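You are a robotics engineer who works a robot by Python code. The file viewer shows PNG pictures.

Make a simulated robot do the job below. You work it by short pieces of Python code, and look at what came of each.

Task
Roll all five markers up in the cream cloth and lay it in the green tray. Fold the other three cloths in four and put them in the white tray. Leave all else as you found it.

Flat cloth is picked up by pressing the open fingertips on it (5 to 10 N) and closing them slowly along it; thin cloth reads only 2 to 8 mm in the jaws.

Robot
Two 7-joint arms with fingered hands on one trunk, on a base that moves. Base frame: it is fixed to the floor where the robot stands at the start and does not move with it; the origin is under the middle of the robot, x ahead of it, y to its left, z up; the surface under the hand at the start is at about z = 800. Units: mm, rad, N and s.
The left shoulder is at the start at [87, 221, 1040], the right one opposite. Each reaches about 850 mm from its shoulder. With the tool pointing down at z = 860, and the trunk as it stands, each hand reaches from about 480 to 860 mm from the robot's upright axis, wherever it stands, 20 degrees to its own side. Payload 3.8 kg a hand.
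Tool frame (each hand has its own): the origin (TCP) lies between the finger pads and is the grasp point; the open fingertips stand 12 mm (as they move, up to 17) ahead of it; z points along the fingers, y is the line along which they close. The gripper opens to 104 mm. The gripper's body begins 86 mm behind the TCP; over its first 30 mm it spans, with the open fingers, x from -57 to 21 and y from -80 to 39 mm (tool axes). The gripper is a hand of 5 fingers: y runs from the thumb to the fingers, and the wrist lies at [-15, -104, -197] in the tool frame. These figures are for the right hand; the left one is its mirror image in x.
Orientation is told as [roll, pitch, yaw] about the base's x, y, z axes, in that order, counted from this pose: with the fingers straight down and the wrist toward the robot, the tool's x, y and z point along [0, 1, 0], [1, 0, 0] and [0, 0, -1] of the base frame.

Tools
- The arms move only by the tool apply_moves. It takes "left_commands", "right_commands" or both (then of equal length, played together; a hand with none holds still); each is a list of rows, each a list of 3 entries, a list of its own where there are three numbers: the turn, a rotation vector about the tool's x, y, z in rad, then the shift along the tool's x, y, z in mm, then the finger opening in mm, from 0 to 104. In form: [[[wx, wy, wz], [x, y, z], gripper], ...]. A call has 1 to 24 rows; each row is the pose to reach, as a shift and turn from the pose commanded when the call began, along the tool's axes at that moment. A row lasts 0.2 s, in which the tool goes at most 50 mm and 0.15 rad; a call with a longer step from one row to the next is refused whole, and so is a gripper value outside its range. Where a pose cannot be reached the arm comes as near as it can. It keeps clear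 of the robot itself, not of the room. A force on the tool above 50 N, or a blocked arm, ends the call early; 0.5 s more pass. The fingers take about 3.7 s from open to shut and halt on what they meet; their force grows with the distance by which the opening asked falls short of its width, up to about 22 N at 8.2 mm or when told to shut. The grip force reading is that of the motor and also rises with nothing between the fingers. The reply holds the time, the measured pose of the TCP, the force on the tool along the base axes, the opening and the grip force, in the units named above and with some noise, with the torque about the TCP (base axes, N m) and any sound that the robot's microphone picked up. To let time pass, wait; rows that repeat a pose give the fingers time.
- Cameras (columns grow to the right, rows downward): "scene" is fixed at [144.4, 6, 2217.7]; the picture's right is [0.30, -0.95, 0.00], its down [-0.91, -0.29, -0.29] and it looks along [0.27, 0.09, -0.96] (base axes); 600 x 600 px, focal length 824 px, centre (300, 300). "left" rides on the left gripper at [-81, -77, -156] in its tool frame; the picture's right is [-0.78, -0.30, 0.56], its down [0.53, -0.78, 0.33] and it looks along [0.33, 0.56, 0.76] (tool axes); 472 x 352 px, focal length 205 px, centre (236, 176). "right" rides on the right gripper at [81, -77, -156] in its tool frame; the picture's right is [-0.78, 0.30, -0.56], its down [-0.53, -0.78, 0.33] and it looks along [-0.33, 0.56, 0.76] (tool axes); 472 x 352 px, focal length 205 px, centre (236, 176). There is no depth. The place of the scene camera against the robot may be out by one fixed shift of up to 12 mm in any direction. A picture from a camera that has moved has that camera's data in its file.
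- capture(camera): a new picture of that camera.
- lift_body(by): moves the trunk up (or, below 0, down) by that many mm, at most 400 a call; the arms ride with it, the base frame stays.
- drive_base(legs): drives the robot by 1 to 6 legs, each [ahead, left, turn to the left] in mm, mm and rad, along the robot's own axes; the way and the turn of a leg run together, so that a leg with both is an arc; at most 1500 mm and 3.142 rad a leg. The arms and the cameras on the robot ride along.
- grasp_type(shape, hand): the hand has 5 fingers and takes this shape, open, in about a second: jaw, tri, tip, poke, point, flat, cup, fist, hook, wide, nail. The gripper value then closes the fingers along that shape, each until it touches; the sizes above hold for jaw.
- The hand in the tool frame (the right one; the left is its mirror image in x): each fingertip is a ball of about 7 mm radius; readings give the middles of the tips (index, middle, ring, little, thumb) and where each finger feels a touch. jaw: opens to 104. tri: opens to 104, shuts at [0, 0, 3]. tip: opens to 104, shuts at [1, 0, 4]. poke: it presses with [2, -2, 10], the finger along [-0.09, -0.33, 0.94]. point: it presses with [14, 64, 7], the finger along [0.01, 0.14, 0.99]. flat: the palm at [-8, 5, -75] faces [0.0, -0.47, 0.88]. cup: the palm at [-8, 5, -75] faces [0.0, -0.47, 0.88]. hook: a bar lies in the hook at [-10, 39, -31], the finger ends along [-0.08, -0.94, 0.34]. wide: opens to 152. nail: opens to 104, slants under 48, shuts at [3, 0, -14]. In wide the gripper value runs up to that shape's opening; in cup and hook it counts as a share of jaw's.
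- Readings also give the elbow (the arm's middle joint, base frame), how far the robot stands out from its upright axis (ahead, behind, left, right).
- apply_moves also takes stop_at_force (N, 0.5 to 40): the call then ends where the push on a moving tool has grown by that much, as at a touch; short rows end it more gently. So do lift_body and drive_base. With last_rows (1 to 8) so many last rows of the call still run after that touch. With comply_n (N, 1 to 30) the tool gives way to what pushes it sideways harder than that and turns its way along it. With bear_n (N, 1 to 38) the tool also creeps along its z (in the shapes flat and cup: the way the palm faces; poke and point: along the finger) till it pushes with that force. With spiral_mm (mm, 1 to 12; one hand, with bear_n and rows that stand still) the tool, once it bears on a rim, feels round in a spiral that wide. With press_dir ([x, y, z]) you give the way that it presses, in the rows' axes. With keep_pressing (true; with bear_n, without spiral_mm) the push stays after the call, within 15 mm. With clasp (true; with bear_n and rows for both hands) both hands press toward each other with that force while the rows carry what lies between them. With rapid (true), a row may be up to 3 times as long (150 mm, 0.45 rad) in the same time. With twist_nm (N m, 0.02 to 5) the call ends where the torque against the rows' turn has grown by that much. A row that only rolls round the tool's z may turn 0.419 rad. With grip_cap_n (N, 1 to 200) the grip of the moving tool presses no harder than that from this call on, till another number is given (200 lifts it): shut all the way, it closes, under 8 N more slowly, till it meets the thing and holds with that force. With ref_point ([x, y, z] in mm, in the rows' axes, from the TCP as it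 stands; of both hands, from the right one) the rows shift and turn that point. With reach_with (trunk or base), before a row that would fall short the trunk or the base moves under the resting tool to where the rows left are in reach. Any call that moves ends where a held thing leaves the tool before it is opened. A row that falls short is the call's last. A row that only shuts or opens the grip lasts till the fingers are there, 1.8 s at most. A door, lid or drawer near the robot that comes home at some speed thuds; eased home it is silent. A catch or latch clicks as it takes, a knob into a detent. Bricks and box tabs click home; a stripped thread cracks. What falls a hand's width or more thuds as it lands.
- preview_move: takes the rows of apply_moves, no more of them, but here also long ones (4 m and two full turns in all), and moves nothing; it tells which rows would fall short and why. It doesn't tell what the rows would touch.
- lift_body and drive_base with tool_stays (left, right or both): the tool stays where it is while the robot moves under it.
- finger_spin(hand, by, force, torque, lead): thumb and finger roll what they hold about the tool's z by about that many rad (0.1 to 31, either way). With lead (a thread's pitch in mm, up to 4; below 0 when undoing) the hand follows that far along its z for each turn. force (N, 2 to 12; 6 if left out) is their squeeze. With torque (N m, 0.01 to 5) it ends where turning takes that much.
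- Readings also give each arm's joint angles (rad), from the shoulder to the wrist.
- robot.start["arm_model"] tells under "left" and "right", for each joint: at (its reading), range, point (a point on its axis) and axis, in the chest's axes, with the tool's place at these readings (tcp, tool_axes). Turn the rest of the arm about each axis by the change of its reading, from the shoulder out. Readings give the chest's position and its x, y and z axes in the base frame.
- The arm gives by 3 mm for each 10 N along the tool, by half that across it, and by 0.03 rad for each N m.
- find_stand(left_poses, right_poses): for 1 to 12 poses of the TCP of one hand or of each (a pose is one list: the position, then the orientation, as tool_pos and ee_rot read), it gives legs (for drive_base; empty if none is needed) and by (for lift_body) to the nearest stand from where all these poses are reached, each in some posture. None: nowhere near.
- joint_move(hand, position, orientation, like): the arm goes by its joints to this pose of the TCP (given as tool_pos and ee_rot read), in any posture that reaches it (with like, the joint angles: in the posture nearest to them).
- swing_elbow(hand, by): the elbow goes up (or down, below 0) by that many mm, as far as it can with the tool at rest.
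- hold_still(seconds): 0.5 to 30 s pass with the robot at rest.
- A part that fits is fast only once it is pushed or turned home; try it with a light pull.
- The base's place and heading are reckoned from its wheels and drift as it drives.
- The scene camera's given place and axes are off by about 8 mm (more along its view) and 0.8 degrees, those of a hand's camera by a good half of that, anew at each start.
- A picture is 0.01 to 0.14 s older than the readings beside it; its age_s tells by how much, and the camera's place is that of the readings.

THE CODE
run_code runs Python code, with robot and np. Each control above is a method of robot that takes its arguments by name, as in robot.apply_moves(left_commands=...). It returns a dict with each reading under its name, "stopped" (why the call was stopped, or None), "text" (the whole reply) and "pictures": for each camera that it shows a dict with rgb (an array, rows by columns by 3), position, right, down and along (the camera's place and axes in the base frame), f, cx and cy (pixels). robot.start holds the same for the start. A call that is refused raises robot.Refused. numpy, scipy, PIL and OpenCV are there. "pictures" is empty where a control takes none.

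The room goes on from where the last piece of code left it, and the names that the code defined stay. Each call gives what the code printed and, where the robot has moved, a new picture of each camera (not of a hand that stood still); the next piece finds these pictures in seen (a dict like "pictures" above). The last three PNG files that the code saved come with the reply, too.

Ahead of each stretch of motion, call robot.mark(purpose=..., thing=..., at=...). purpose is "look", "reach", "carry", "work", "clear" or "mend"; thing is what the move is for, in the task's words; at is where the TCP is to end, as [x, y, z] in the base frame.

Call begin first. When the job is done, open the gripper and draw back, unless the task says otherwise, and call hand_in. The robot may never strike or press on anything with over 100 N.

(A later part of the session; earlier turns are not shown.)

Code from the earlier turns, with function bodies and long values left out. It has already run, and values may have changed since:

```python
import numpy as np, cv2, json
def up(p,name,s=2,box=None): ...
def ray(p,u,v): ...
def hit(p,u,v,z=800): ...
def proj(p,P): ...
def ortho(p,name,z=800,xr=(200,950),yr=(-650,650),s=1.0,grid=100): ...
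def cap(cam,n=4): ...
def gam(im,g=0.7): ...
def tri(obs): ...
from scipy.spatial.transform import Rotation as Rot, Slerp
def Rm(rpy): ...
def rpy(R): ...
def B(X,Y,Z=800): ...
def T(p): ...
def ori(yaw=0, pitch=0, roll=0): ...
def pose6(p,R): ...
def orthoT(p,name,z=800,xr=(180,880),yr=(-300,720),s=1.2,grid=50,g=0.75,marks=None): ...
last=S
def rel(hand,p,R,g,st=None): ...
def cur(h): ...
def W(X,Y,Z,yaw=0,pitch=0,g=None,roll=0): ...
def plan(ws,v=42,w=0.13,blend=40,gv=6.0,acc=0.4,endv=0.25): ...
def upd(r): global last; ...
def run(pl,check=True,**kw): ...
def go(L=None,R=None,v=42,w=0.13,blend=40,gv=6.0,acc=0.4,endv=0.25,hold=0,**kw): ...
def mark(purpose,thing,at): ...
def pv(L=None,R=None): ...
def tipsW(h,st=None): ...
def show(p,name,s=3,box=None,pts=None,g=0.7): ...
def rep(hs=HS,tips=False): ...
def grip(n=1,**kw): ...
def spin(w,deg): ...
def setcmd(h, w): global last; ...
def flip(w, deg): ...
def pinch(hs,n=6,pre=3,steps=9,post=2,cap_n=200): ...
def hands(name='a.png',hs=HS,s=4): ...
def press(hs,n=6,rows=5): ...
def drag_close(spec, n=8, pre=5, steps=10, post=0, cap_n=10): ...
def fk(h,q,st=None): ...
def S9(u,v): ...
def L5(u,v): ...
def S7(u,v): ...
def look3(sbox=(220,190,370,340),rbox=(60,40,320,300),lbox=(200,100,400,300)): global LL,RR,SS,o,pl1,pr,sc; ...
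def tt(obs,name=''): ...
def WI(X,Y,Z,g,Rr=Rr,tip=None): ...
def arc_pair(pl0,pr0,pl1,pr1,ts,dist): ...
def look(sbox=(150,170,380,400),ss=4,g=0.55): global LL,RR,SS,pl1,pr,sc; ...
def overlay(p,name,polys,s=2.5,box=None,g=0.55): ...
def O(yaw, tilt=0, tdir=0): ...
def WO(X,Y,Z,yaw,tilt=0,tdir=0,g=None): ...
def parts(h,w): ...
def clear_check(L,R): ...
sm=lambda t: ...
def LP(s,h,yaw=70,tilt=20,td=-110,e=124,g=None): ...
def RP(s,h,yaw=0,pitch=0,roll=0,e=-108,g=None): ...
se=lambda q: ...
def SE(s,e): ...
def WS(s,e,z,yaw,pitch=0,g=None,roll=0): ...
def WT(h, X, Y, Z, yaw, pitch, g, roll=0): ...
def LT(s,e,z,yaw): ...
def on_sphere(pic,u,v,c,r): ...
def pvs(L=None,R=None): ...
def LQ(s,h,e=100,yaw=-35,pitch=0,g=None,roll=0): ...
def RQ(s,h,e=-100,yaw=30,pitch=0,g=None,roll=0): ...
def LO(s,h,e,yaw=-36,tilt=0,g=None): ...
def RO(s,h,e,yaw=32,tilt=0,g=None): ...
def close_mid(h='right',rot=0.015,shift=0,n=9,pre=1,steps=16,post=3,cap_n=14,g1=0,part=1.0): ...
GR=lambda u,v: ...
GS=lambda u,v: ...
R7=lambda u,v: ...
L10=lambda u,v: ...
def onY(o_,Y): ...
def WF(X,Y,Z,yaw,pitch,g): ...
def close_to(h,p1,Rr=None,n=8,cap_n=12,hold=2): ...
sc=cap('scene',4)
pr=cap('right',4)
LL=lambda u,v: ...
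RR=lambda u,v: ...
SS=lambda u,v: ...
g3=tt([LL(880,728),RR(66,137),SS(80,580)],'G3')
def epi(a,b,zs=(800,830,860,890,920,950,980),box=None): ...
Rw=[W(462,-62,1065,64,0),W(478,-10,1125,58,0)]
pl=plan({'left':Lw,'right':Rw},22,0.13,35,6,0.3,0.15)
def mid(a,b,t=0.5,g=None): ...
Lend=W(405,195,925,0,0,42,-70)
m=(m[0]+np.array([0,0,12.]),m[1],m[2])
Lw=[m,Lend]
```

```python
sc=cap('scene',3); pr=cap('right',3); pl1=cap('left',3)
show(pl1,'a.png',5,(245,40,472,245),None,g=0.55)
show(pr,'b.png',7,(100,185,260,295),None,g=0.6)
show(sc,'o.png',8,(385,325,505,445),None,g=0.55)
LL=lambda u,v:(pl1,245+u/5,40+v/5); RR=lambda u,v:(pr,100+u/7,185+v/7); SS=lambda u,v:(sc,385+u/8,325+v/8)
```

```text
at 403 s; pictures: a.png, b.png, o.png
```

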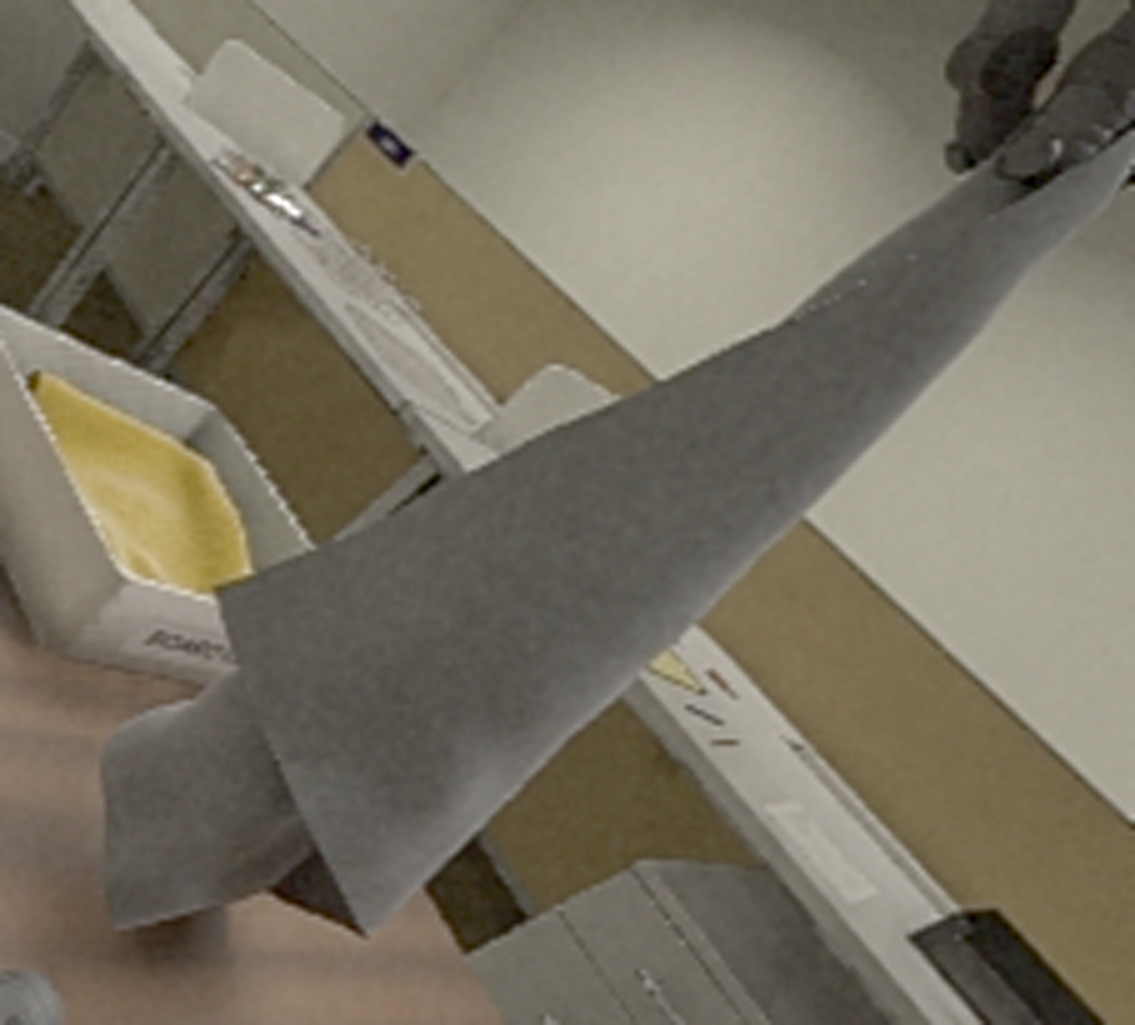

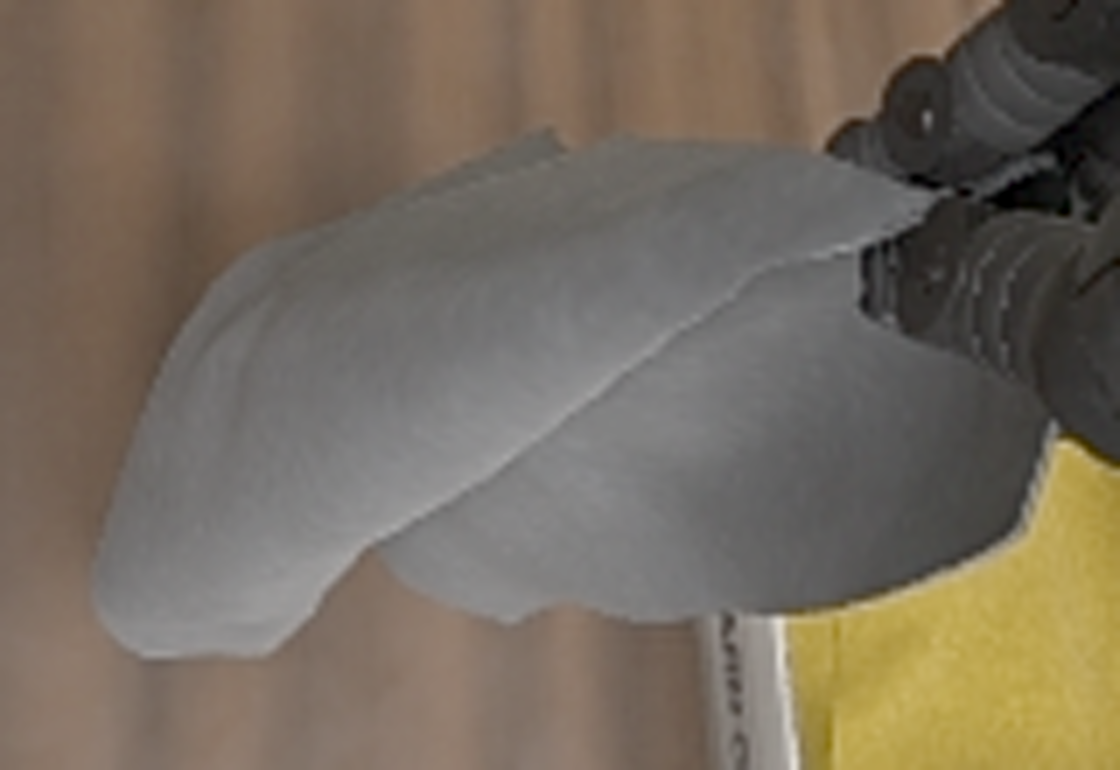

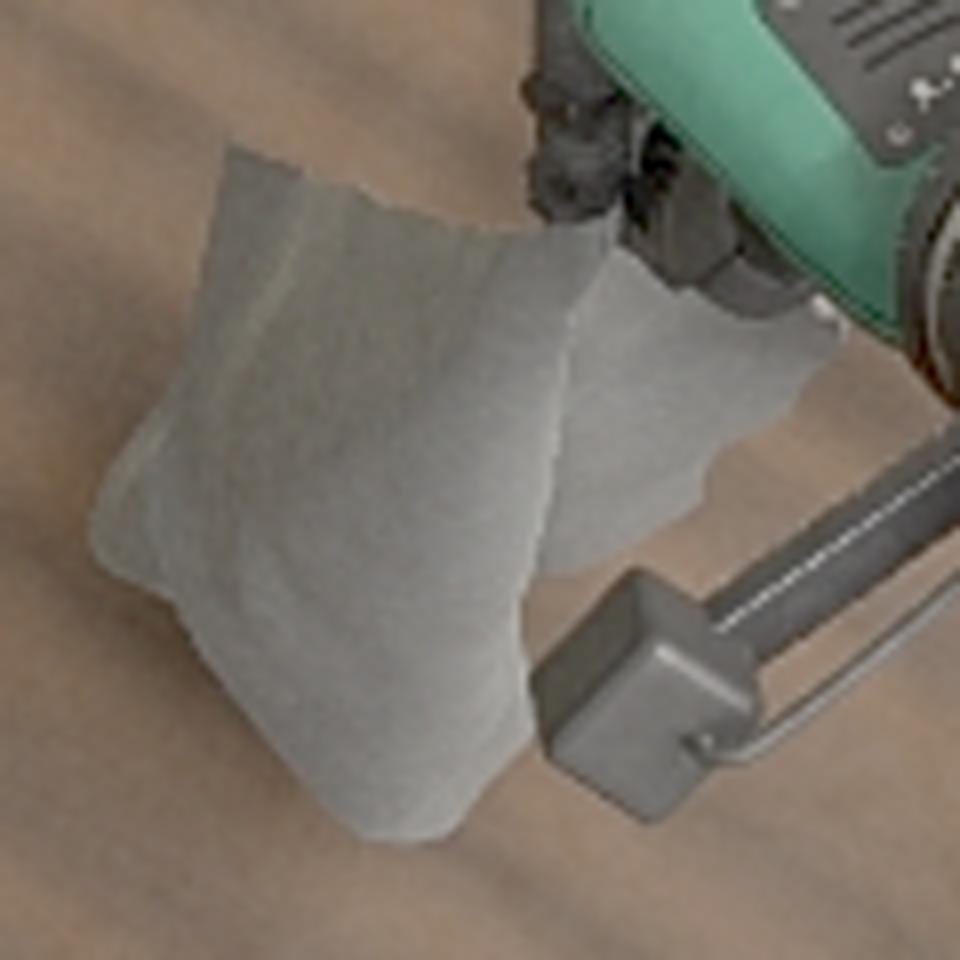

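```python
g3=tt([LL(218,588),RR(548,128),SS(230,146)],'G3')
print(np.linalg.norm(g3-T(cur('right')[0])))
tt([LL(218,588),SS(230,146)],'G3 LS'); tt([LL(218,588),RR(548,128)],'G3 LR')
def trace(pa,poly_a,pb,poly_b):
    # for each point of poly_a find best match along poly_b
    pb_=np.array(poly_b,float); ts=np.linspace(0,len(pb_)-1,200); pp=np.stack([np.interp(ts,range(len(pb_)),pb_[:,k]) for k in (0,1)],1)
    for a in poly_a:
        best=None
        o1,d1=ray(*pa(*a))
        for q in pp:
            o2,d2=ray(*pb(*q)); n=np.cross(d1,d2); dist=abs((o2-o1)@n)/np.linalg.norm(n)
            if best is None or dist<best[0]: best=(dist,q)
        X,e=tri([pa(*a),pb(*best[1])]); print(a,best[1].round(),T(X).round(),round(best[0],1))
print('edge G3-G4'); trace(LL,[(218,588),(240,660),(270,745),(315,840),(365,935)],SS,[(230,146),(205,260),(180,370),(165,430),(165,520),(180,610),(270,740),(350,830),(420,842)])
print('edge G3-G2'); trace(LL,[(218,588),(335,545),(480,470),(620,400),(790,320),(900,255)],SS,[(230,146),(300,175),(350,190),(420,220),(500,232),(600,220)])
print(T(hit(*LL(118,928),803)),T(hit(*LL(105,750),803)),T(hit(*SS(90,530),803)))
tt([LL(365,935),SS(410,842),RR(150,655)],'near fold')
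```

```text
G3 [503.2  51.4 926. ] [array([1.3, 4. ]), array([ 2.6, -2.7]), array([ 1.3, -0.2])]
210.6627599082122
G3 LS [504.1  54.7 929.2] [array([1.1, 1.9]), array([ 0.1, -2.2])]
G3 LR [504.5  49.9 925.6] [array([1.4, 3.8]), array([ 3.3, -1.8])]
edge G3-G4
(218, 588) [230. 146.] [504.  55. 929.] 7.1
(240, 660) [213. 224.] [487.  48. 920.] 0.4
(270, 745) [182. 362.] [462.  39. 909.] 0.1
(315, 840) [165. 522.] [434.  26. 899.] 0.2
(365, 935) [265. 733.] [413. -14. 877.] 0.2
edge G3-G2
(218, 588) [230. 146.] [504.  55. 929.] 7.1
(335, 545) [230. 146.] [491.  53. 967.] 1.2
(480, 470) [230. 146.] [ 479.   52. 1008.] 0.0
(620, 400) [253. 155.] [ 470.   48. 1040.] 0.0
(790, 320) [293. 172.] [ 462.   40. 1073.] 0.0
(900, 255) [276. 165.] [ 456.   43. 1092.] 0.0
[454.2  16.8 803. ] [542.6 -23.5 803. ] [445.9  37.4 803. ]
near fold [418.1 -56.5 852.9] [array([1.3, 2.7]), array([ 4.2, -0.4]), array([ 0.8, -4.2])]
at 403 s; pictures: none, as the robot has not moved
```

```python
print('R edge vs scene'); trace(RR,[(1050,430),(1020,535),(900,590),(780,615),(640,620),(510,622),(400,580)],SS,[(815,300),(840,330),(790,400),(700,460),(700,500),(640,545),(580,570),(540,575)])
show(pr,'b.png',10,(200,170,300,270),None,g=0.45)
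show(pl1,'a.png',10,(400,0,472,110),None,g=0.4)
show(sc,'o.png',12,(440,300,520,390),None,g=0.45)
p,Rr=cur('right')
for d in [(0,0,0),(-30,0,-25),(-60,0,-25),(-60,0,0),(-70,0,30)]:
    P=p+Rr@np.array(d,float); print(d,((proj(pr,P)-[200,170])*10).round(),((proj(pl1,P)-[400,0])*10).round(),((proj(sc,P)-[440,300])*12).round())
```

```text
R edge vs scene
(1050, 430) [685. 512.] [ 401.  -36. 1238.] 0.0
(1020, 535) [838. 327.] [ 467.  -50. 1145.] 0.0
(900, 590) [790. 400.] [ 452.  -51. 1143.] 3.3
(780, 615) [699. 500.] [ 418.  -44. 1183.] 5.5
(640, 620) [699. 500.] [ 438.  -50. 1108.] 6.0
(510, 622) [699. 500.] [522. -75. 799.] 7.5
(400, 580) [546. 574.] [ 721. -112. -129.] 0.0
(0, 0, 0) [356. 440.] [522. 732.] [300. 564.]
(-30, 0, -25) [780. 547.] [593. 495.] [579. 397.]
(-60, 0, -25) [1009.  695.] [435. 472.] [812. 283.]
(-60, 0, 0) [813. 719.] [233. 648.] [759. 339.]
(-70, 0, 30) [685. 779.] [-15. 822.] [772. 368.]
at 403 s; pictures: b.png, a.png, o.png
```

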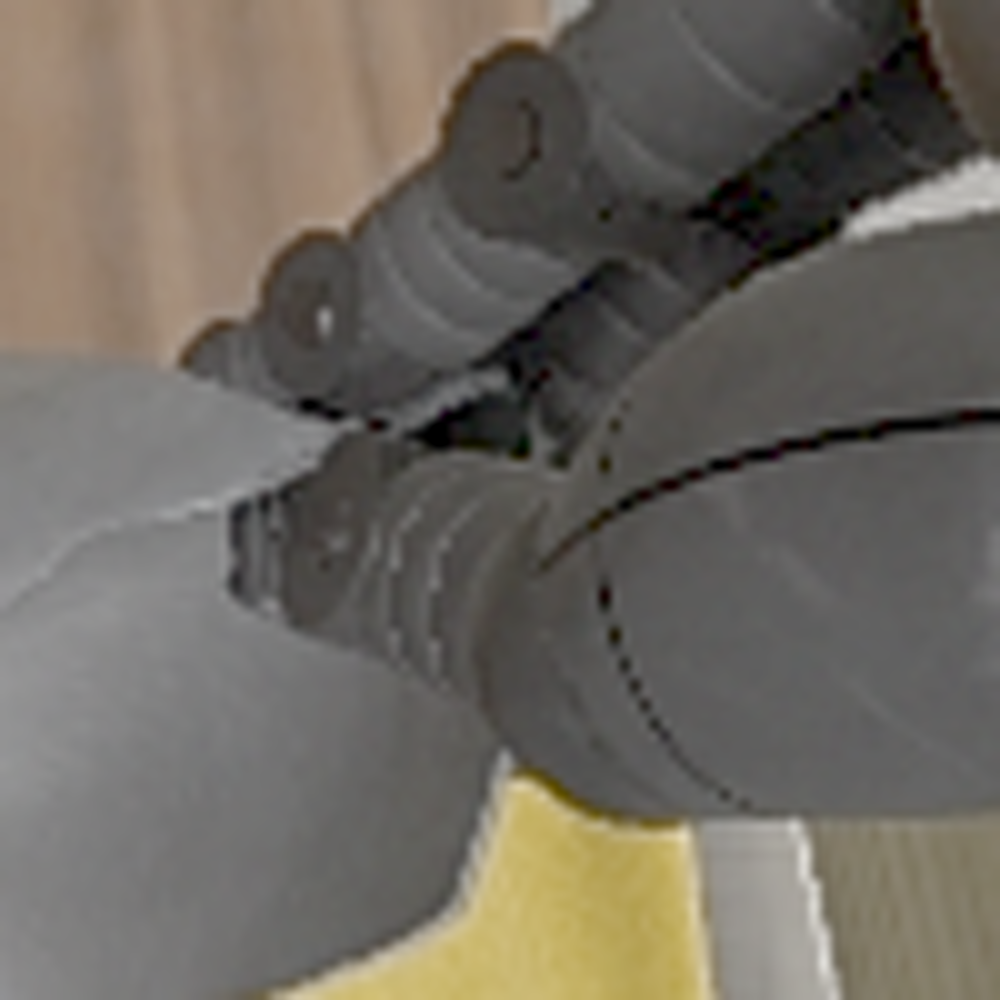

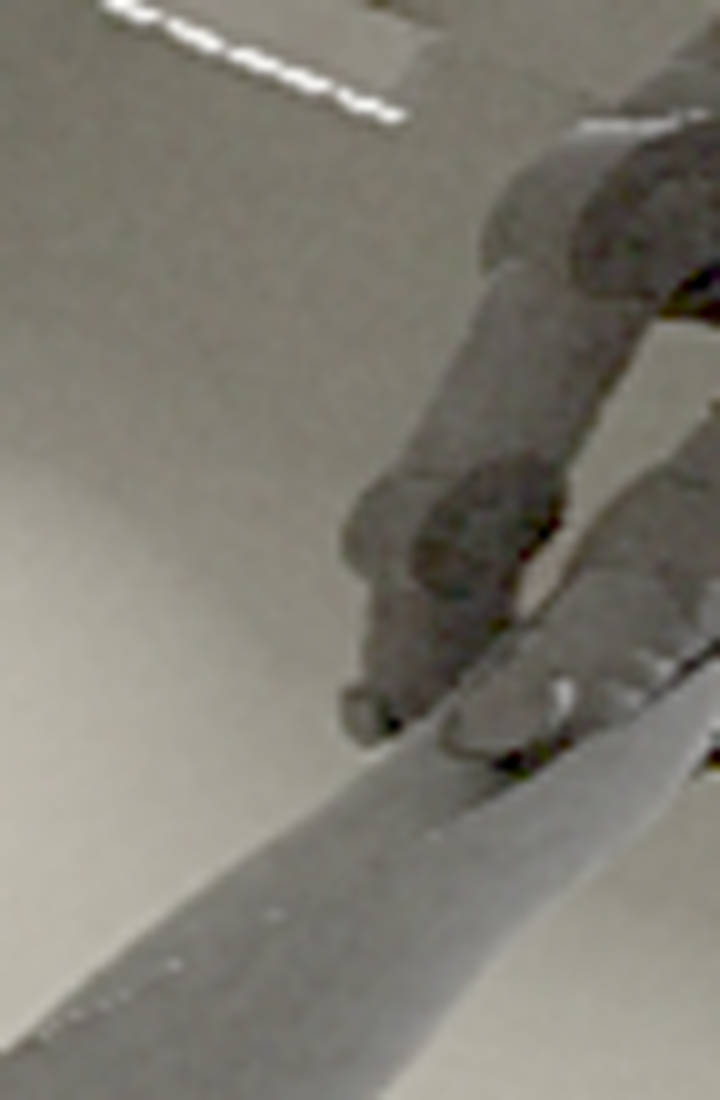

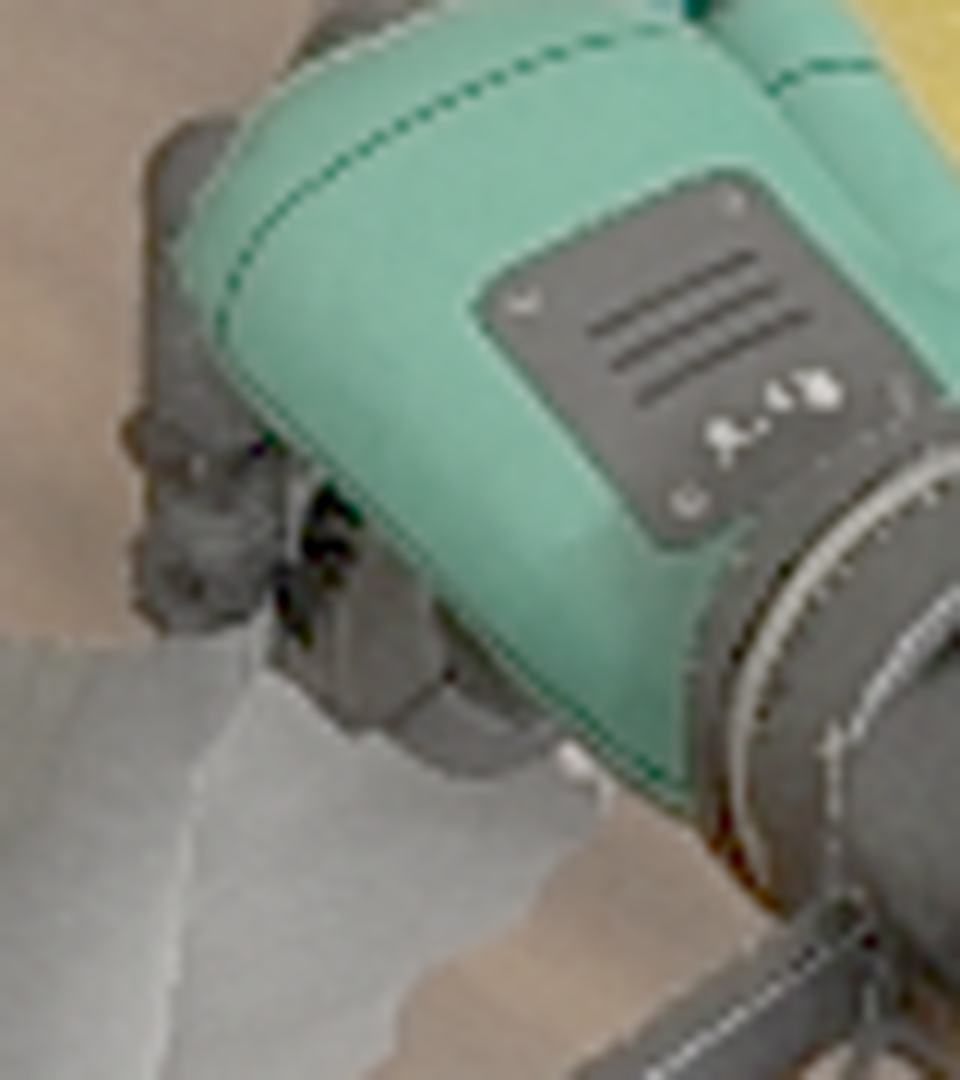

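```python
for yw in (-35,-45,-55,-65):
    Lw=[W(475,178,945,yw*0.45,0,44,-69),W(528,125,958,yw*0.85,0,46,-68),W(527,72,960,yw,0,46,-68),W(476,41,940,yw,0,40,-68)]
    print(yw,pvs(L=Lw),{k:v.round() for k,v in parts('left',Lw[2]).items()},T(Lw[2][1][:,2]))
print(last['left_joints'] if 'left_joints' in last else [k for k in last])
print([(j.get('range')) for j in robot.start['arm_model']['left']['joints']] if 'joints' in robot.start['arm_model']['left'] else robot.start['arm_model']['left'])
```

```text
-35 left hand would fall short: row 3 (row 3: the arm is stretched; short by 45.0 mm and 0.087 rad; another posture of the arm reaches the last pose) {'wrist': array([ 550.,  286., 1020.]), 'cam': array([ 529.,  210., 1094.])} [-0.5 -0.8 -0.4]
-45 left hand would fall short: row 2, 3, 4 (row 2: the arm is stretched; short by 26.0 mm and 0.105 rad; the last pose is in reach with the trunk moved by -100.0 mm) {'wrist': array([ 587.,  279., 1020.]), 'cam': array([ 553.,  207., 1094.])} [-0.7 -0.7 -0.4]
-55 left hand would fall short: row 2, 3, 4 (row 2: the arm is stretched; short by 43.0 mm and 0.209 rad; the last pose is in reach with the trunk moved by -150.0 mm) {'wrist': array([ 622.,  265., 1020.]), 'cam': array([ 576.,  201., 1094.])} [-0.8 -0.5 -0.4]
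-65 left hand would fall short: row 2, 3, 4 (row 2: the arm is stretched; short by 58.0 mm and 0.349 rad; the last pose is in reach with the trunk moved by -200.0 mm) {'wrist': array([ 654.,  246., 1020.]), 'cam': array([ 598.,  190., 1094.])} [-0.8 -0.4 -0.4]
['stopped', 'text', 'clock', 'left_tool_pos', 'left_ee_rot', 'left_contact_force', 'left_ft_torque', 'left_gripper_width', 'left_grip_force', 'left_shape', 'left_fingertips', 'left_joint angles', 'left_elbow', 'right_tool_pos', 'right_ee_rot', 'right_contact_force', 'right_ft_torque', 'right_gripper_width', 'right_grip_force', 'right_shape', 'right_fingertips', 'right_joint angles', 'right_elbow', "left joints allow a turn about the tool's z of", "right joints allow a turn about the tool's z of", 'trunk travel left (down, up)', 'robot x, y, heading', 'stands out', 'chest position', 'chest axes', 'pictures']
{'at': [0.54995, 1.21841, 0.29985, 2.21517, 1.24913, -1.69419, 0.50667], 'range': [[-1.15192, 2.96706], [-0.40143, 2.56563], [-2.56563, 2.56563], [0.03491, 2.51327], [-2.86234, 2.86234], [-2.00713, 2.00713], [-3.00197, 3.00197]], 'point': [[39.6, 152.0, 0.2], [39.6, 221.0, 0.2], [55.4, 303.3, -25.6], [112.1, 498.1, -63.9], [173.0, 471.5, 22.5], [268.2, 363.9, 193.1], [312.1, 364.1, 159.9]], 'axis': [[0.0, -1.0, -0.0001], [0.8524, 0.0, 0.5229], [-0.1804, -0.9386, 0.2941], [0.7207, -0.3296, -0.6099], [-0.4268, 0.4824, -0.765], [-0.2906, -0.8742, -0.3891], [-0.7974, -0.0036, 0.6035]], 'slides': [False, False, False, False, False, False, False], 'tcp': [422.7, 349.7, 31.9], 'tool_axes': [[-0.0026, 1.0, 0.0025], [0.9618, 0.0018, 0.2737], [0.2737, 0.0031, -0.9618]]}
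at 403 s; pictures: scene
```

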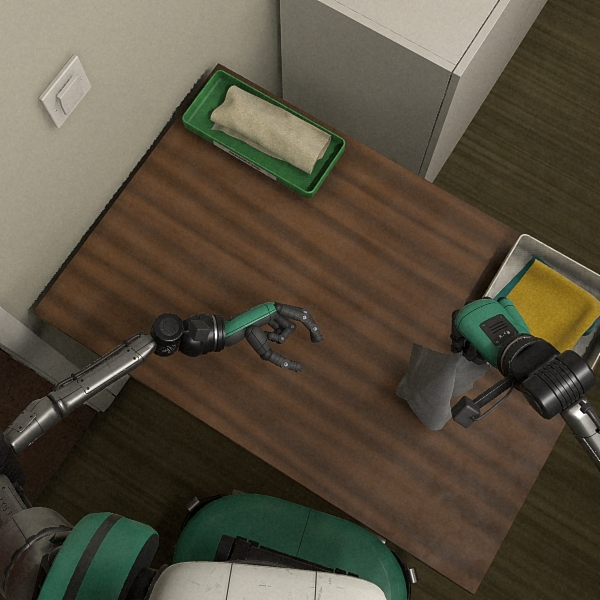

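```python
Rw=[W(405,62,1135,86,0)]
Lw=[W(462,222,955,-28,0,46,-68)]
print(pvs(L=Lw,R=Rw)); clear_check(Lw,Rw)
print(pvs(L=Lw+[W(445,150,960,-38,0,46,-68),W(410,110,945,-38,0,46,-68)]))
print(pvs(L=Lw+[W(455,140,960,-45,0,46,-68),W(420,100,945,-45,0,46,-68)]))
mark('reach','second corner of the gray cloth',Lw[-1])
go(L=Lw,R=Rw,v=14,w=0.08,blend=60,acc=0.25,endv=0.15)
rep()
look(sbox=(290,270,490,470),ss=5)
```

```text
every row is in reach
span 247 cam-cam 440 Lcam-Rhand 304 Rcam-Lhand 432 wrists 577
every row is in reach
every row is in reach
left T [461.6 222.7 955.1] roll,pitch,yaw [-68.3   0.3 -27.7] w 44.7 gf 0.0 F [-0.5 -0.2 -0.4] elb [ 143.1  397.4 1106.1]
right T [ 405.    62.6 1134.7] roll,pitch,yaw [-0.1  0.1 85.7] w 0.0 gf 16.4 F [ 0.5 -0.3  0.2] elb [ 335.7 -335.6 1202.1]
at 405 s; pictures: scene, right, left, a.png, b.png, o.png
```

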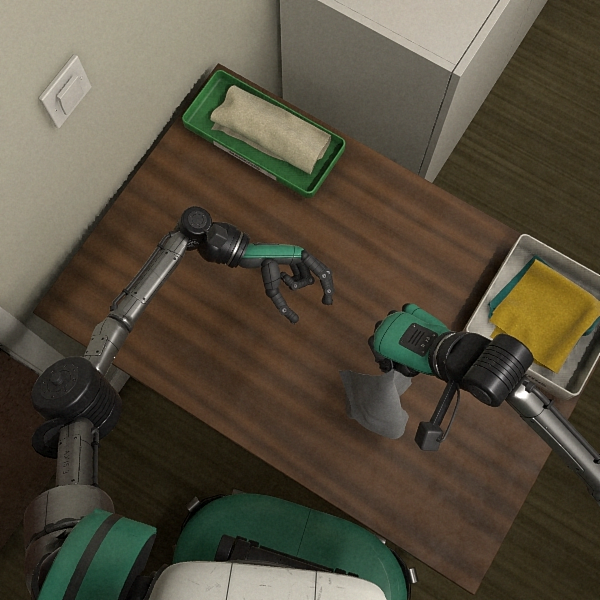

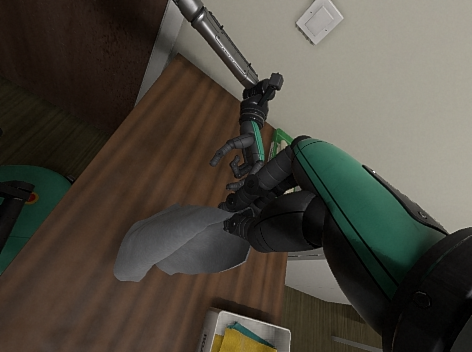

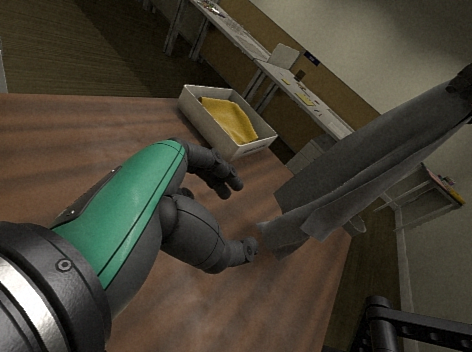

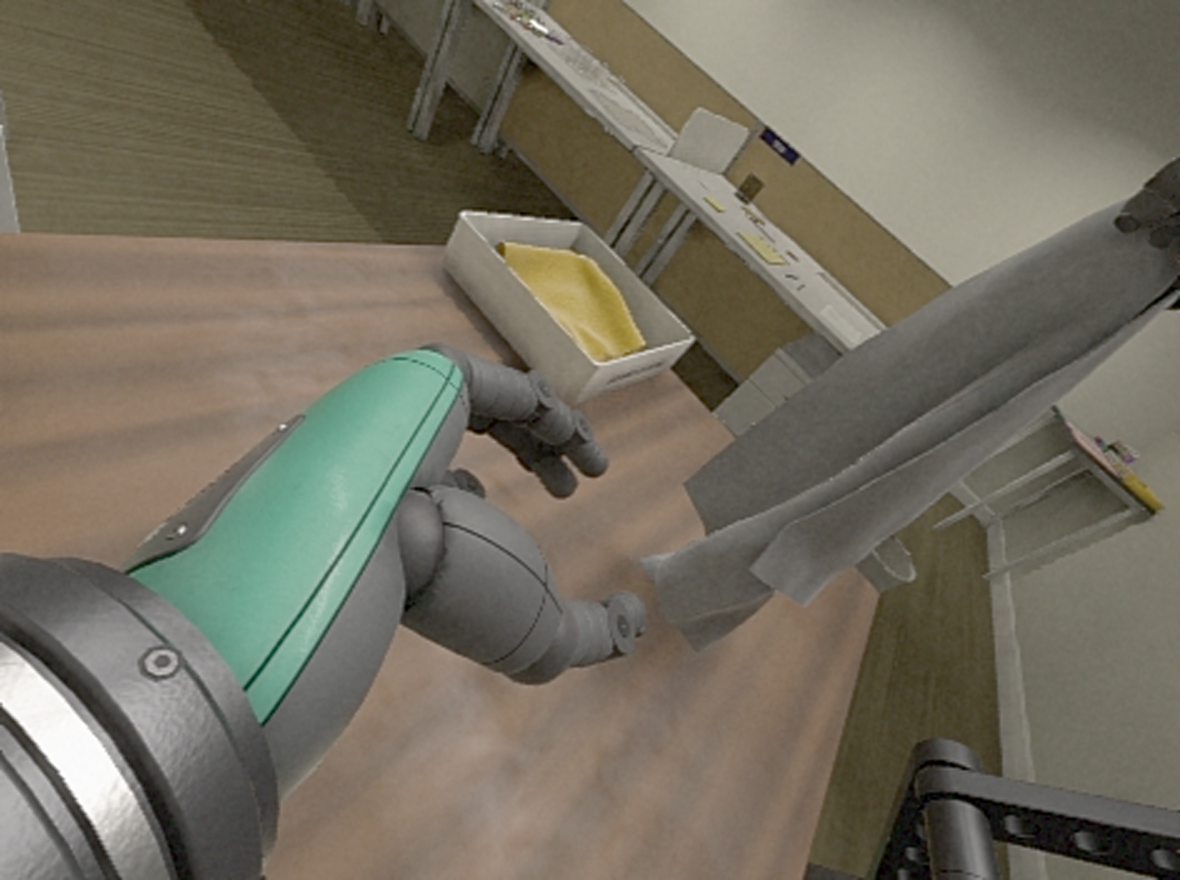

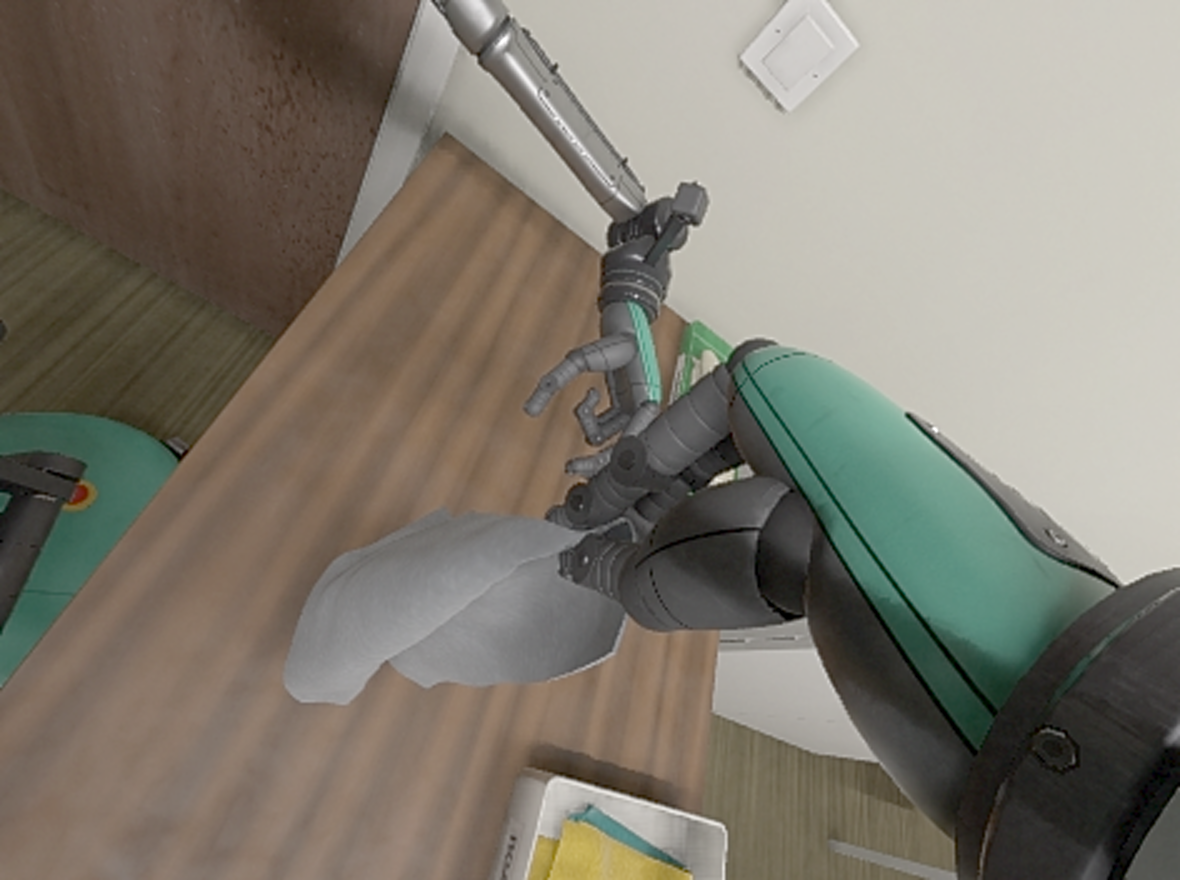

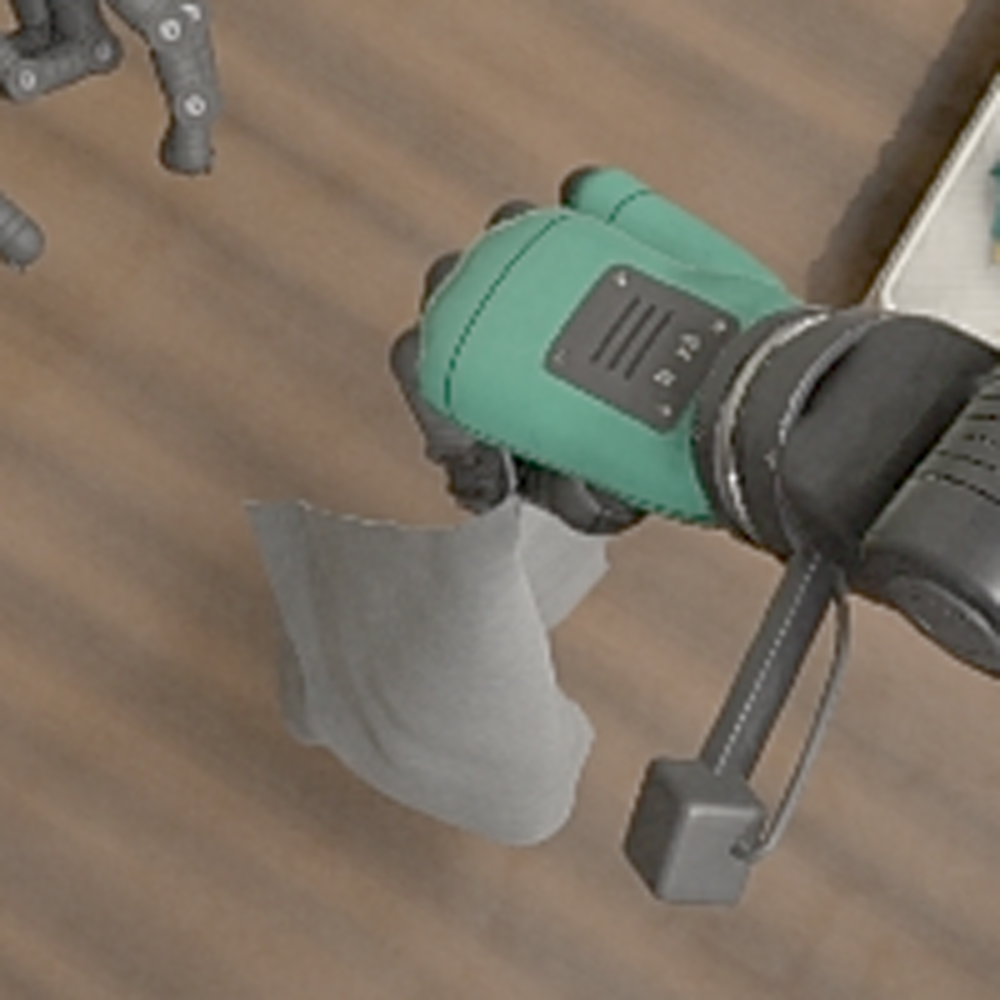

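```python
sc=cap('scene',3); pr=cap('right',3); pl1=cap('left',3)
show(pl1,'a.png',5,(245,60,472,275),None,g=0.55)
show(pr,'b.png',7,(100,185,260,295),None,g=0.6)
show(sc,'o.png',9,(320,345,430,450),None,g=0.55)
LL=lambda u,v:(pl1,245+u/5,60+v/5); RR=lambda u,v:(pr,100+u/7,185+v/7); SS=lambda u,v:(sc,320+u/9,345+v/9)
```

```text
at 405 s; pictures: a.png, b.png, o.png
```

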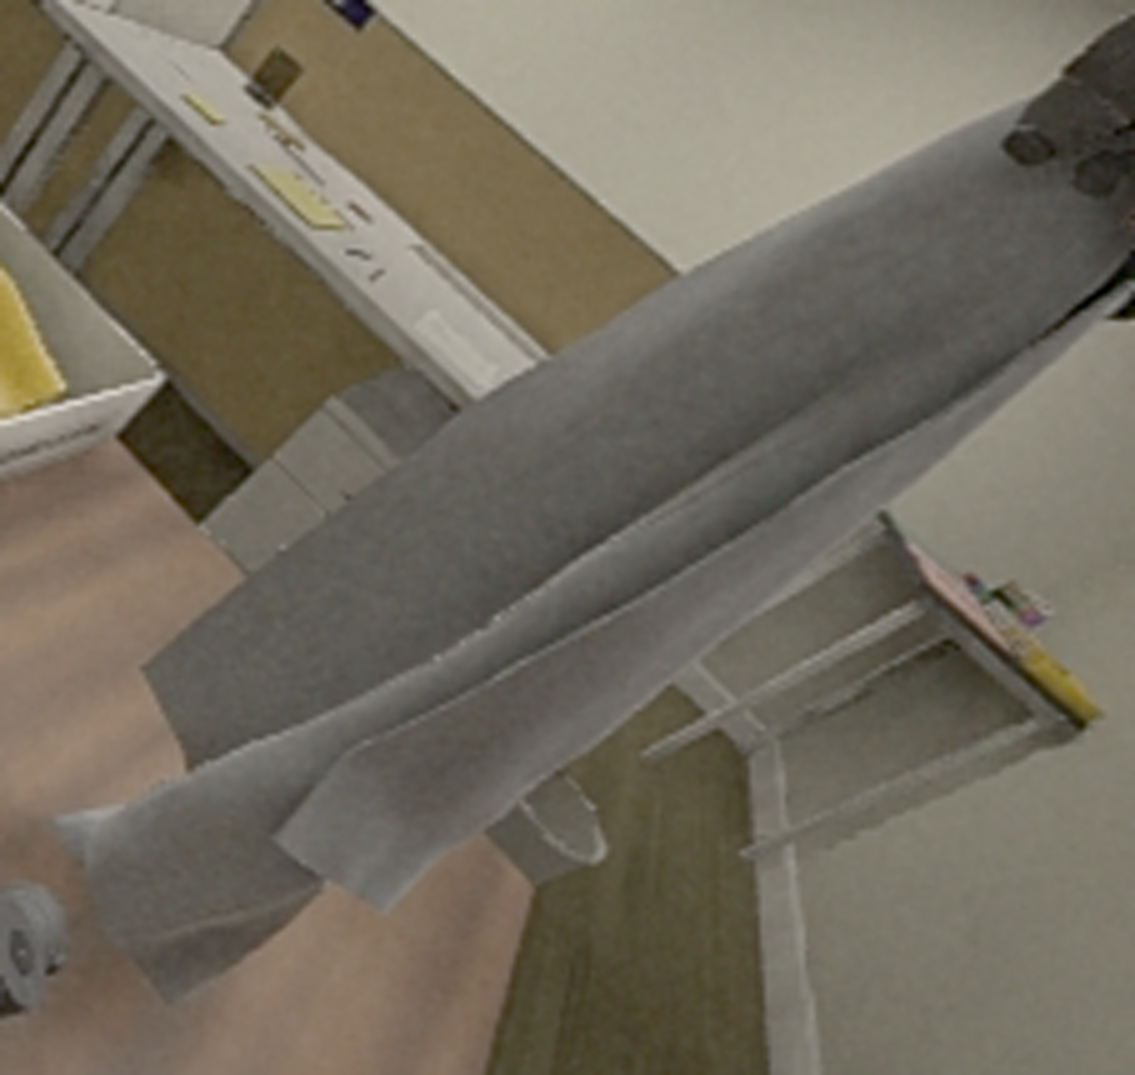

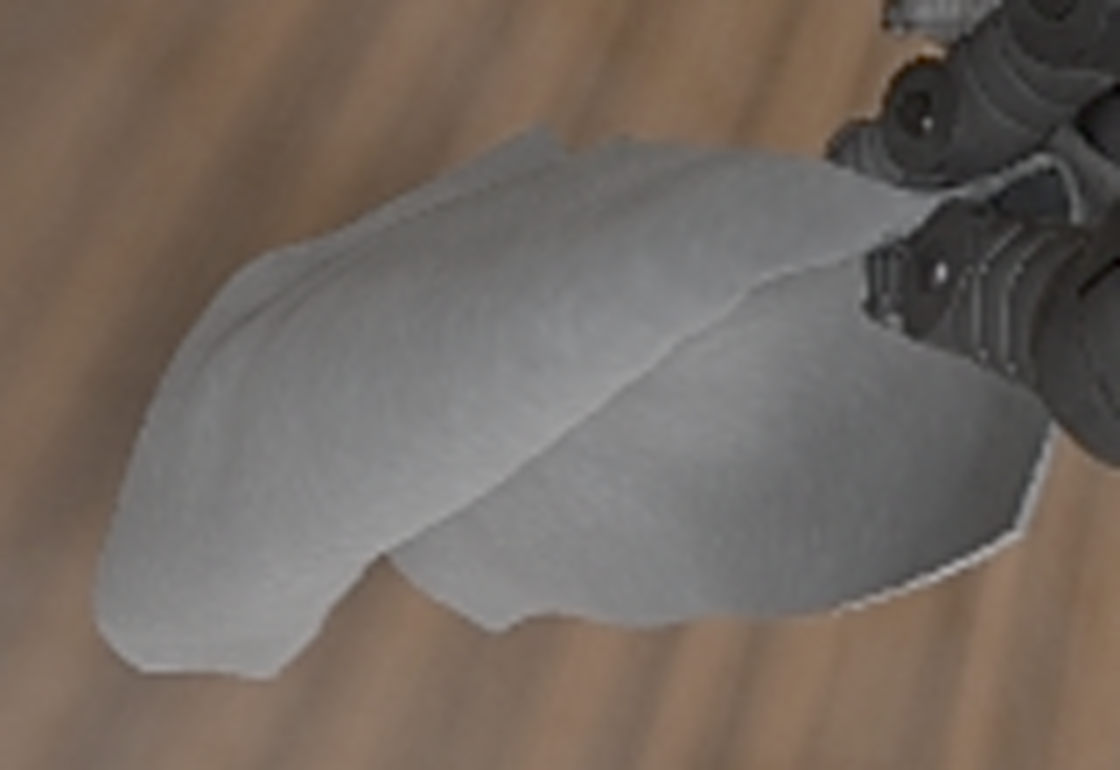

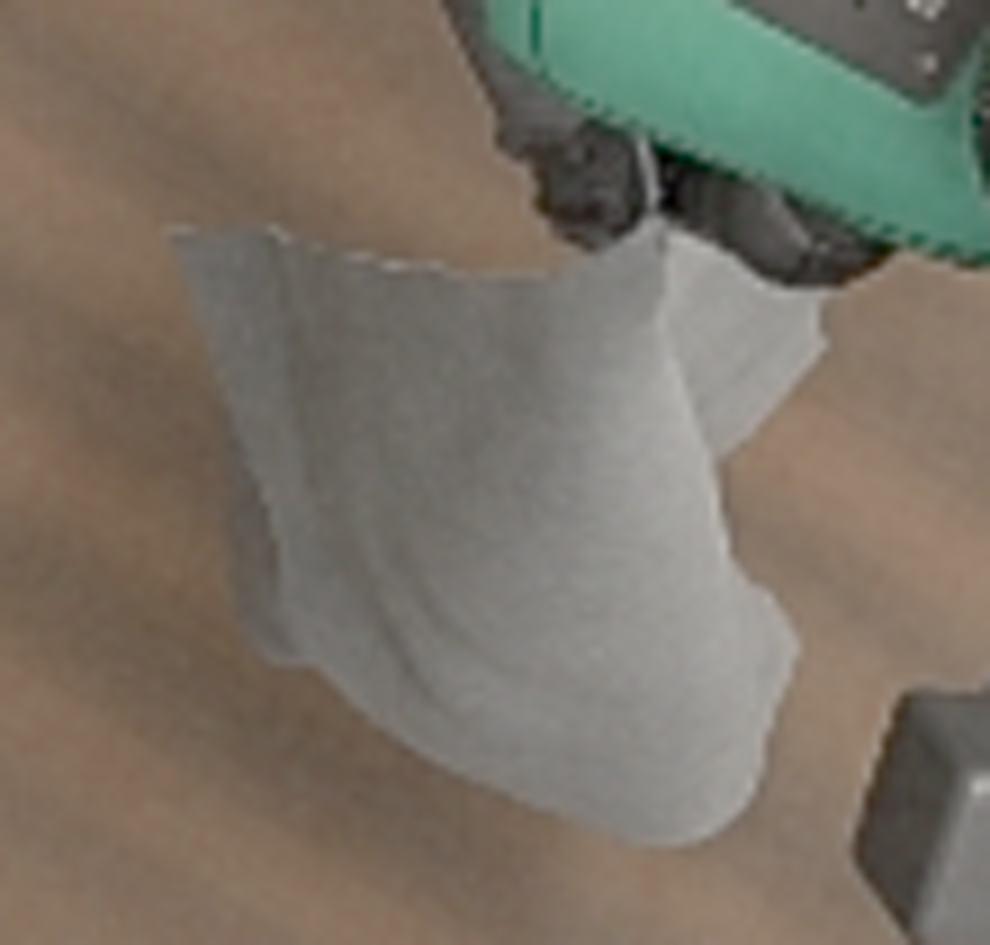

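```python
g3=tt([LL(277,838),RR(543,128),SS(168,230)],'G3')
tt([LL(277,838),SS(168,230)],'G3 LS'); tt([LL(277,838),RR(543,128)],'G3 LR');tt([SS(168,230),RR(543,128)],'G3 SR')
pR=T(cur('right')[0]); print(np.linalg.norm(g3-pR))
tt([LL(358,745),RR(590,150),SS(270,232)],'kink')
g1=tt([LL(143,668),RR(497,630)],'G1'); print(np.linalg.norm(g1-pR))
print(T(hit(*LL(58,820),805)),T(hit(*LL(172,1003),815)))
print('edge G3-G4'); trace(LL,[(300,857),(330,878),(385,910)],SS,[(168,230),(215,370),(260,480),(285,580),(300,650),(400,740),(520,800),(660,848)])
print('edge G3-G2'); trace(LL,[(320,790),(358,745),(450,700),(600,618),(750,530)],SS,[(168,230),(270,232),(330,255),(420,270),(540,275),(620,240)])
print('LR edge G3-G4'); trace(LL,[(300,857),(330,878),(385,910)],RR,[(543,128),(440,175),(330,235),(260,262),(190,340),(130,470),(100,600)])
```

```text
G3 [399.5 126.8 932.3] [array([0.8, 3.8]), array([ 2.3, -1.2]), array([3.2, 1. ])]
G3 LS [400.9 130.7 936.4] [array([1.3, 2.9]), array([ 1.7, -1.6])]
G3 LR [399.9 122.5 931.5] [array([1.3, 2.4]), array([1.4, 1.1])]
G3 SR [403.7 134.1 902. ] [array([-0.2,  0.3]), array([0.3, 0.1])]
212.42777025796164
kink [404.3 113.1 961.2] [array([1.6, 3.6]), array([ 1., -0.]), array([ 2., -1.])]
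G1 [459.3  14.6 865.8] [array([1. , 2.4]), array([2.3, 1.1])]
278.50597621577145
[441.   40.1 805. ] [366.6  67.7 815. ]
edge G3-G4
(300, 857) [168. 230.] [397. 131. 939.] 1.3
(330, 878) [621. 834.] [360.   9. 864.] 0.1
(385, 910) [271. 523.] [365.  90. 922.] 0.0
edge G3-G2
(320, 790) [288. 239.] [405. 112. 946.] 0.0
(358, 745) [363. 260.] [407.  99. 956.] 0.1
(450, 700) [378. 263.] [402.  95. 981.] 0.0
(600, 618) [419. 270.] [ 397.   88. 1019.] 0.0
(750, 530) [461. 272.] [ 393.   80. 1052.] 0.2
LR edge G3-G4
(300, 857) [543. 128.] [396. 122. 934.] 0.1
(330, 878) [107. 569.] [358.   3. 859.] 0.0
(385, 910) [160. 404.] [349.  37. 889.] 0.1
at 405 s; pictures: none, as the robot has not moved
```

```python
Lw=[W(442,156,962,-38,-6,46,-70),W(390,100,948,-40,-8,40,-70)]
print(pvs(L=Lw)); print(T(Lw[1][1][:,1]),T(Lw[1][1][:,2]),parts('left',Lw[1]))
mark('reach','second corner of the gray cloth',Lw[-1])
go(L=Lw,v=20,blend=35,acc=0.35,endv=0.15)
rep(tips=True)
sc=cap('scene',3); pr=cap('right',3); pl1=cap('left',3)
show(pl1,'a.png',5,(160,100,380,300),None,g=0.55)
show(pr,'b.png',6,(100,140,280,295),None,g=0.6)
show(sc,'o.png',8,(300,325,430,450),None,g=0.55)
LL=lambda u,v:(pl1,160+u/5,100+v/5); RR=lambda u,v:(pr,100+u/6,140+v/6); SS=lambda u,v:(sc,300+u/8,325+v/8)
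```

```text
every row is in reach
[ 0.8 -0.6 -0.1] [-0.6 -0.7 -0.3] {'wrist': array([ 439.1,  307.2, 1015.2]), 'cam': array([ 421.8,  228.5, 1086.9])}
left T [389.9  99.7 947.9] roll,pitch,yaw [-70.1  -8.  -40. ] w 40.8 gf 0.0 F [-0.3 -0.2 -0.3] elb [ 130.2  395.2 1090. ]
  tips [[-9.1, 28.0, 3.9], [8.6, 28.6, 3.8], [25.0, -6.4, -56.3], [36.3, -8.0, -62.5], [0.0, -28.4, 3.2]] []
right T [ 405.1   62.4 1134.6] roll,pitch,yaw [-0.1  0.1 85.7] w 0.0 gf 16.0 F [ 0.4 -0.3  0. ] elb [ 335.  -336.8 1202. ]
  tips [[10.6, -0.8, 2.9], [-10.1, -1.3, 3.4], [-24.1, -5.1, -66.0], [-36.5, -4.8, -71.3], [0.3, -7.6, 3.8]] []
at 408 s; pictures: scene, left, a.png, b.png, o.png
```

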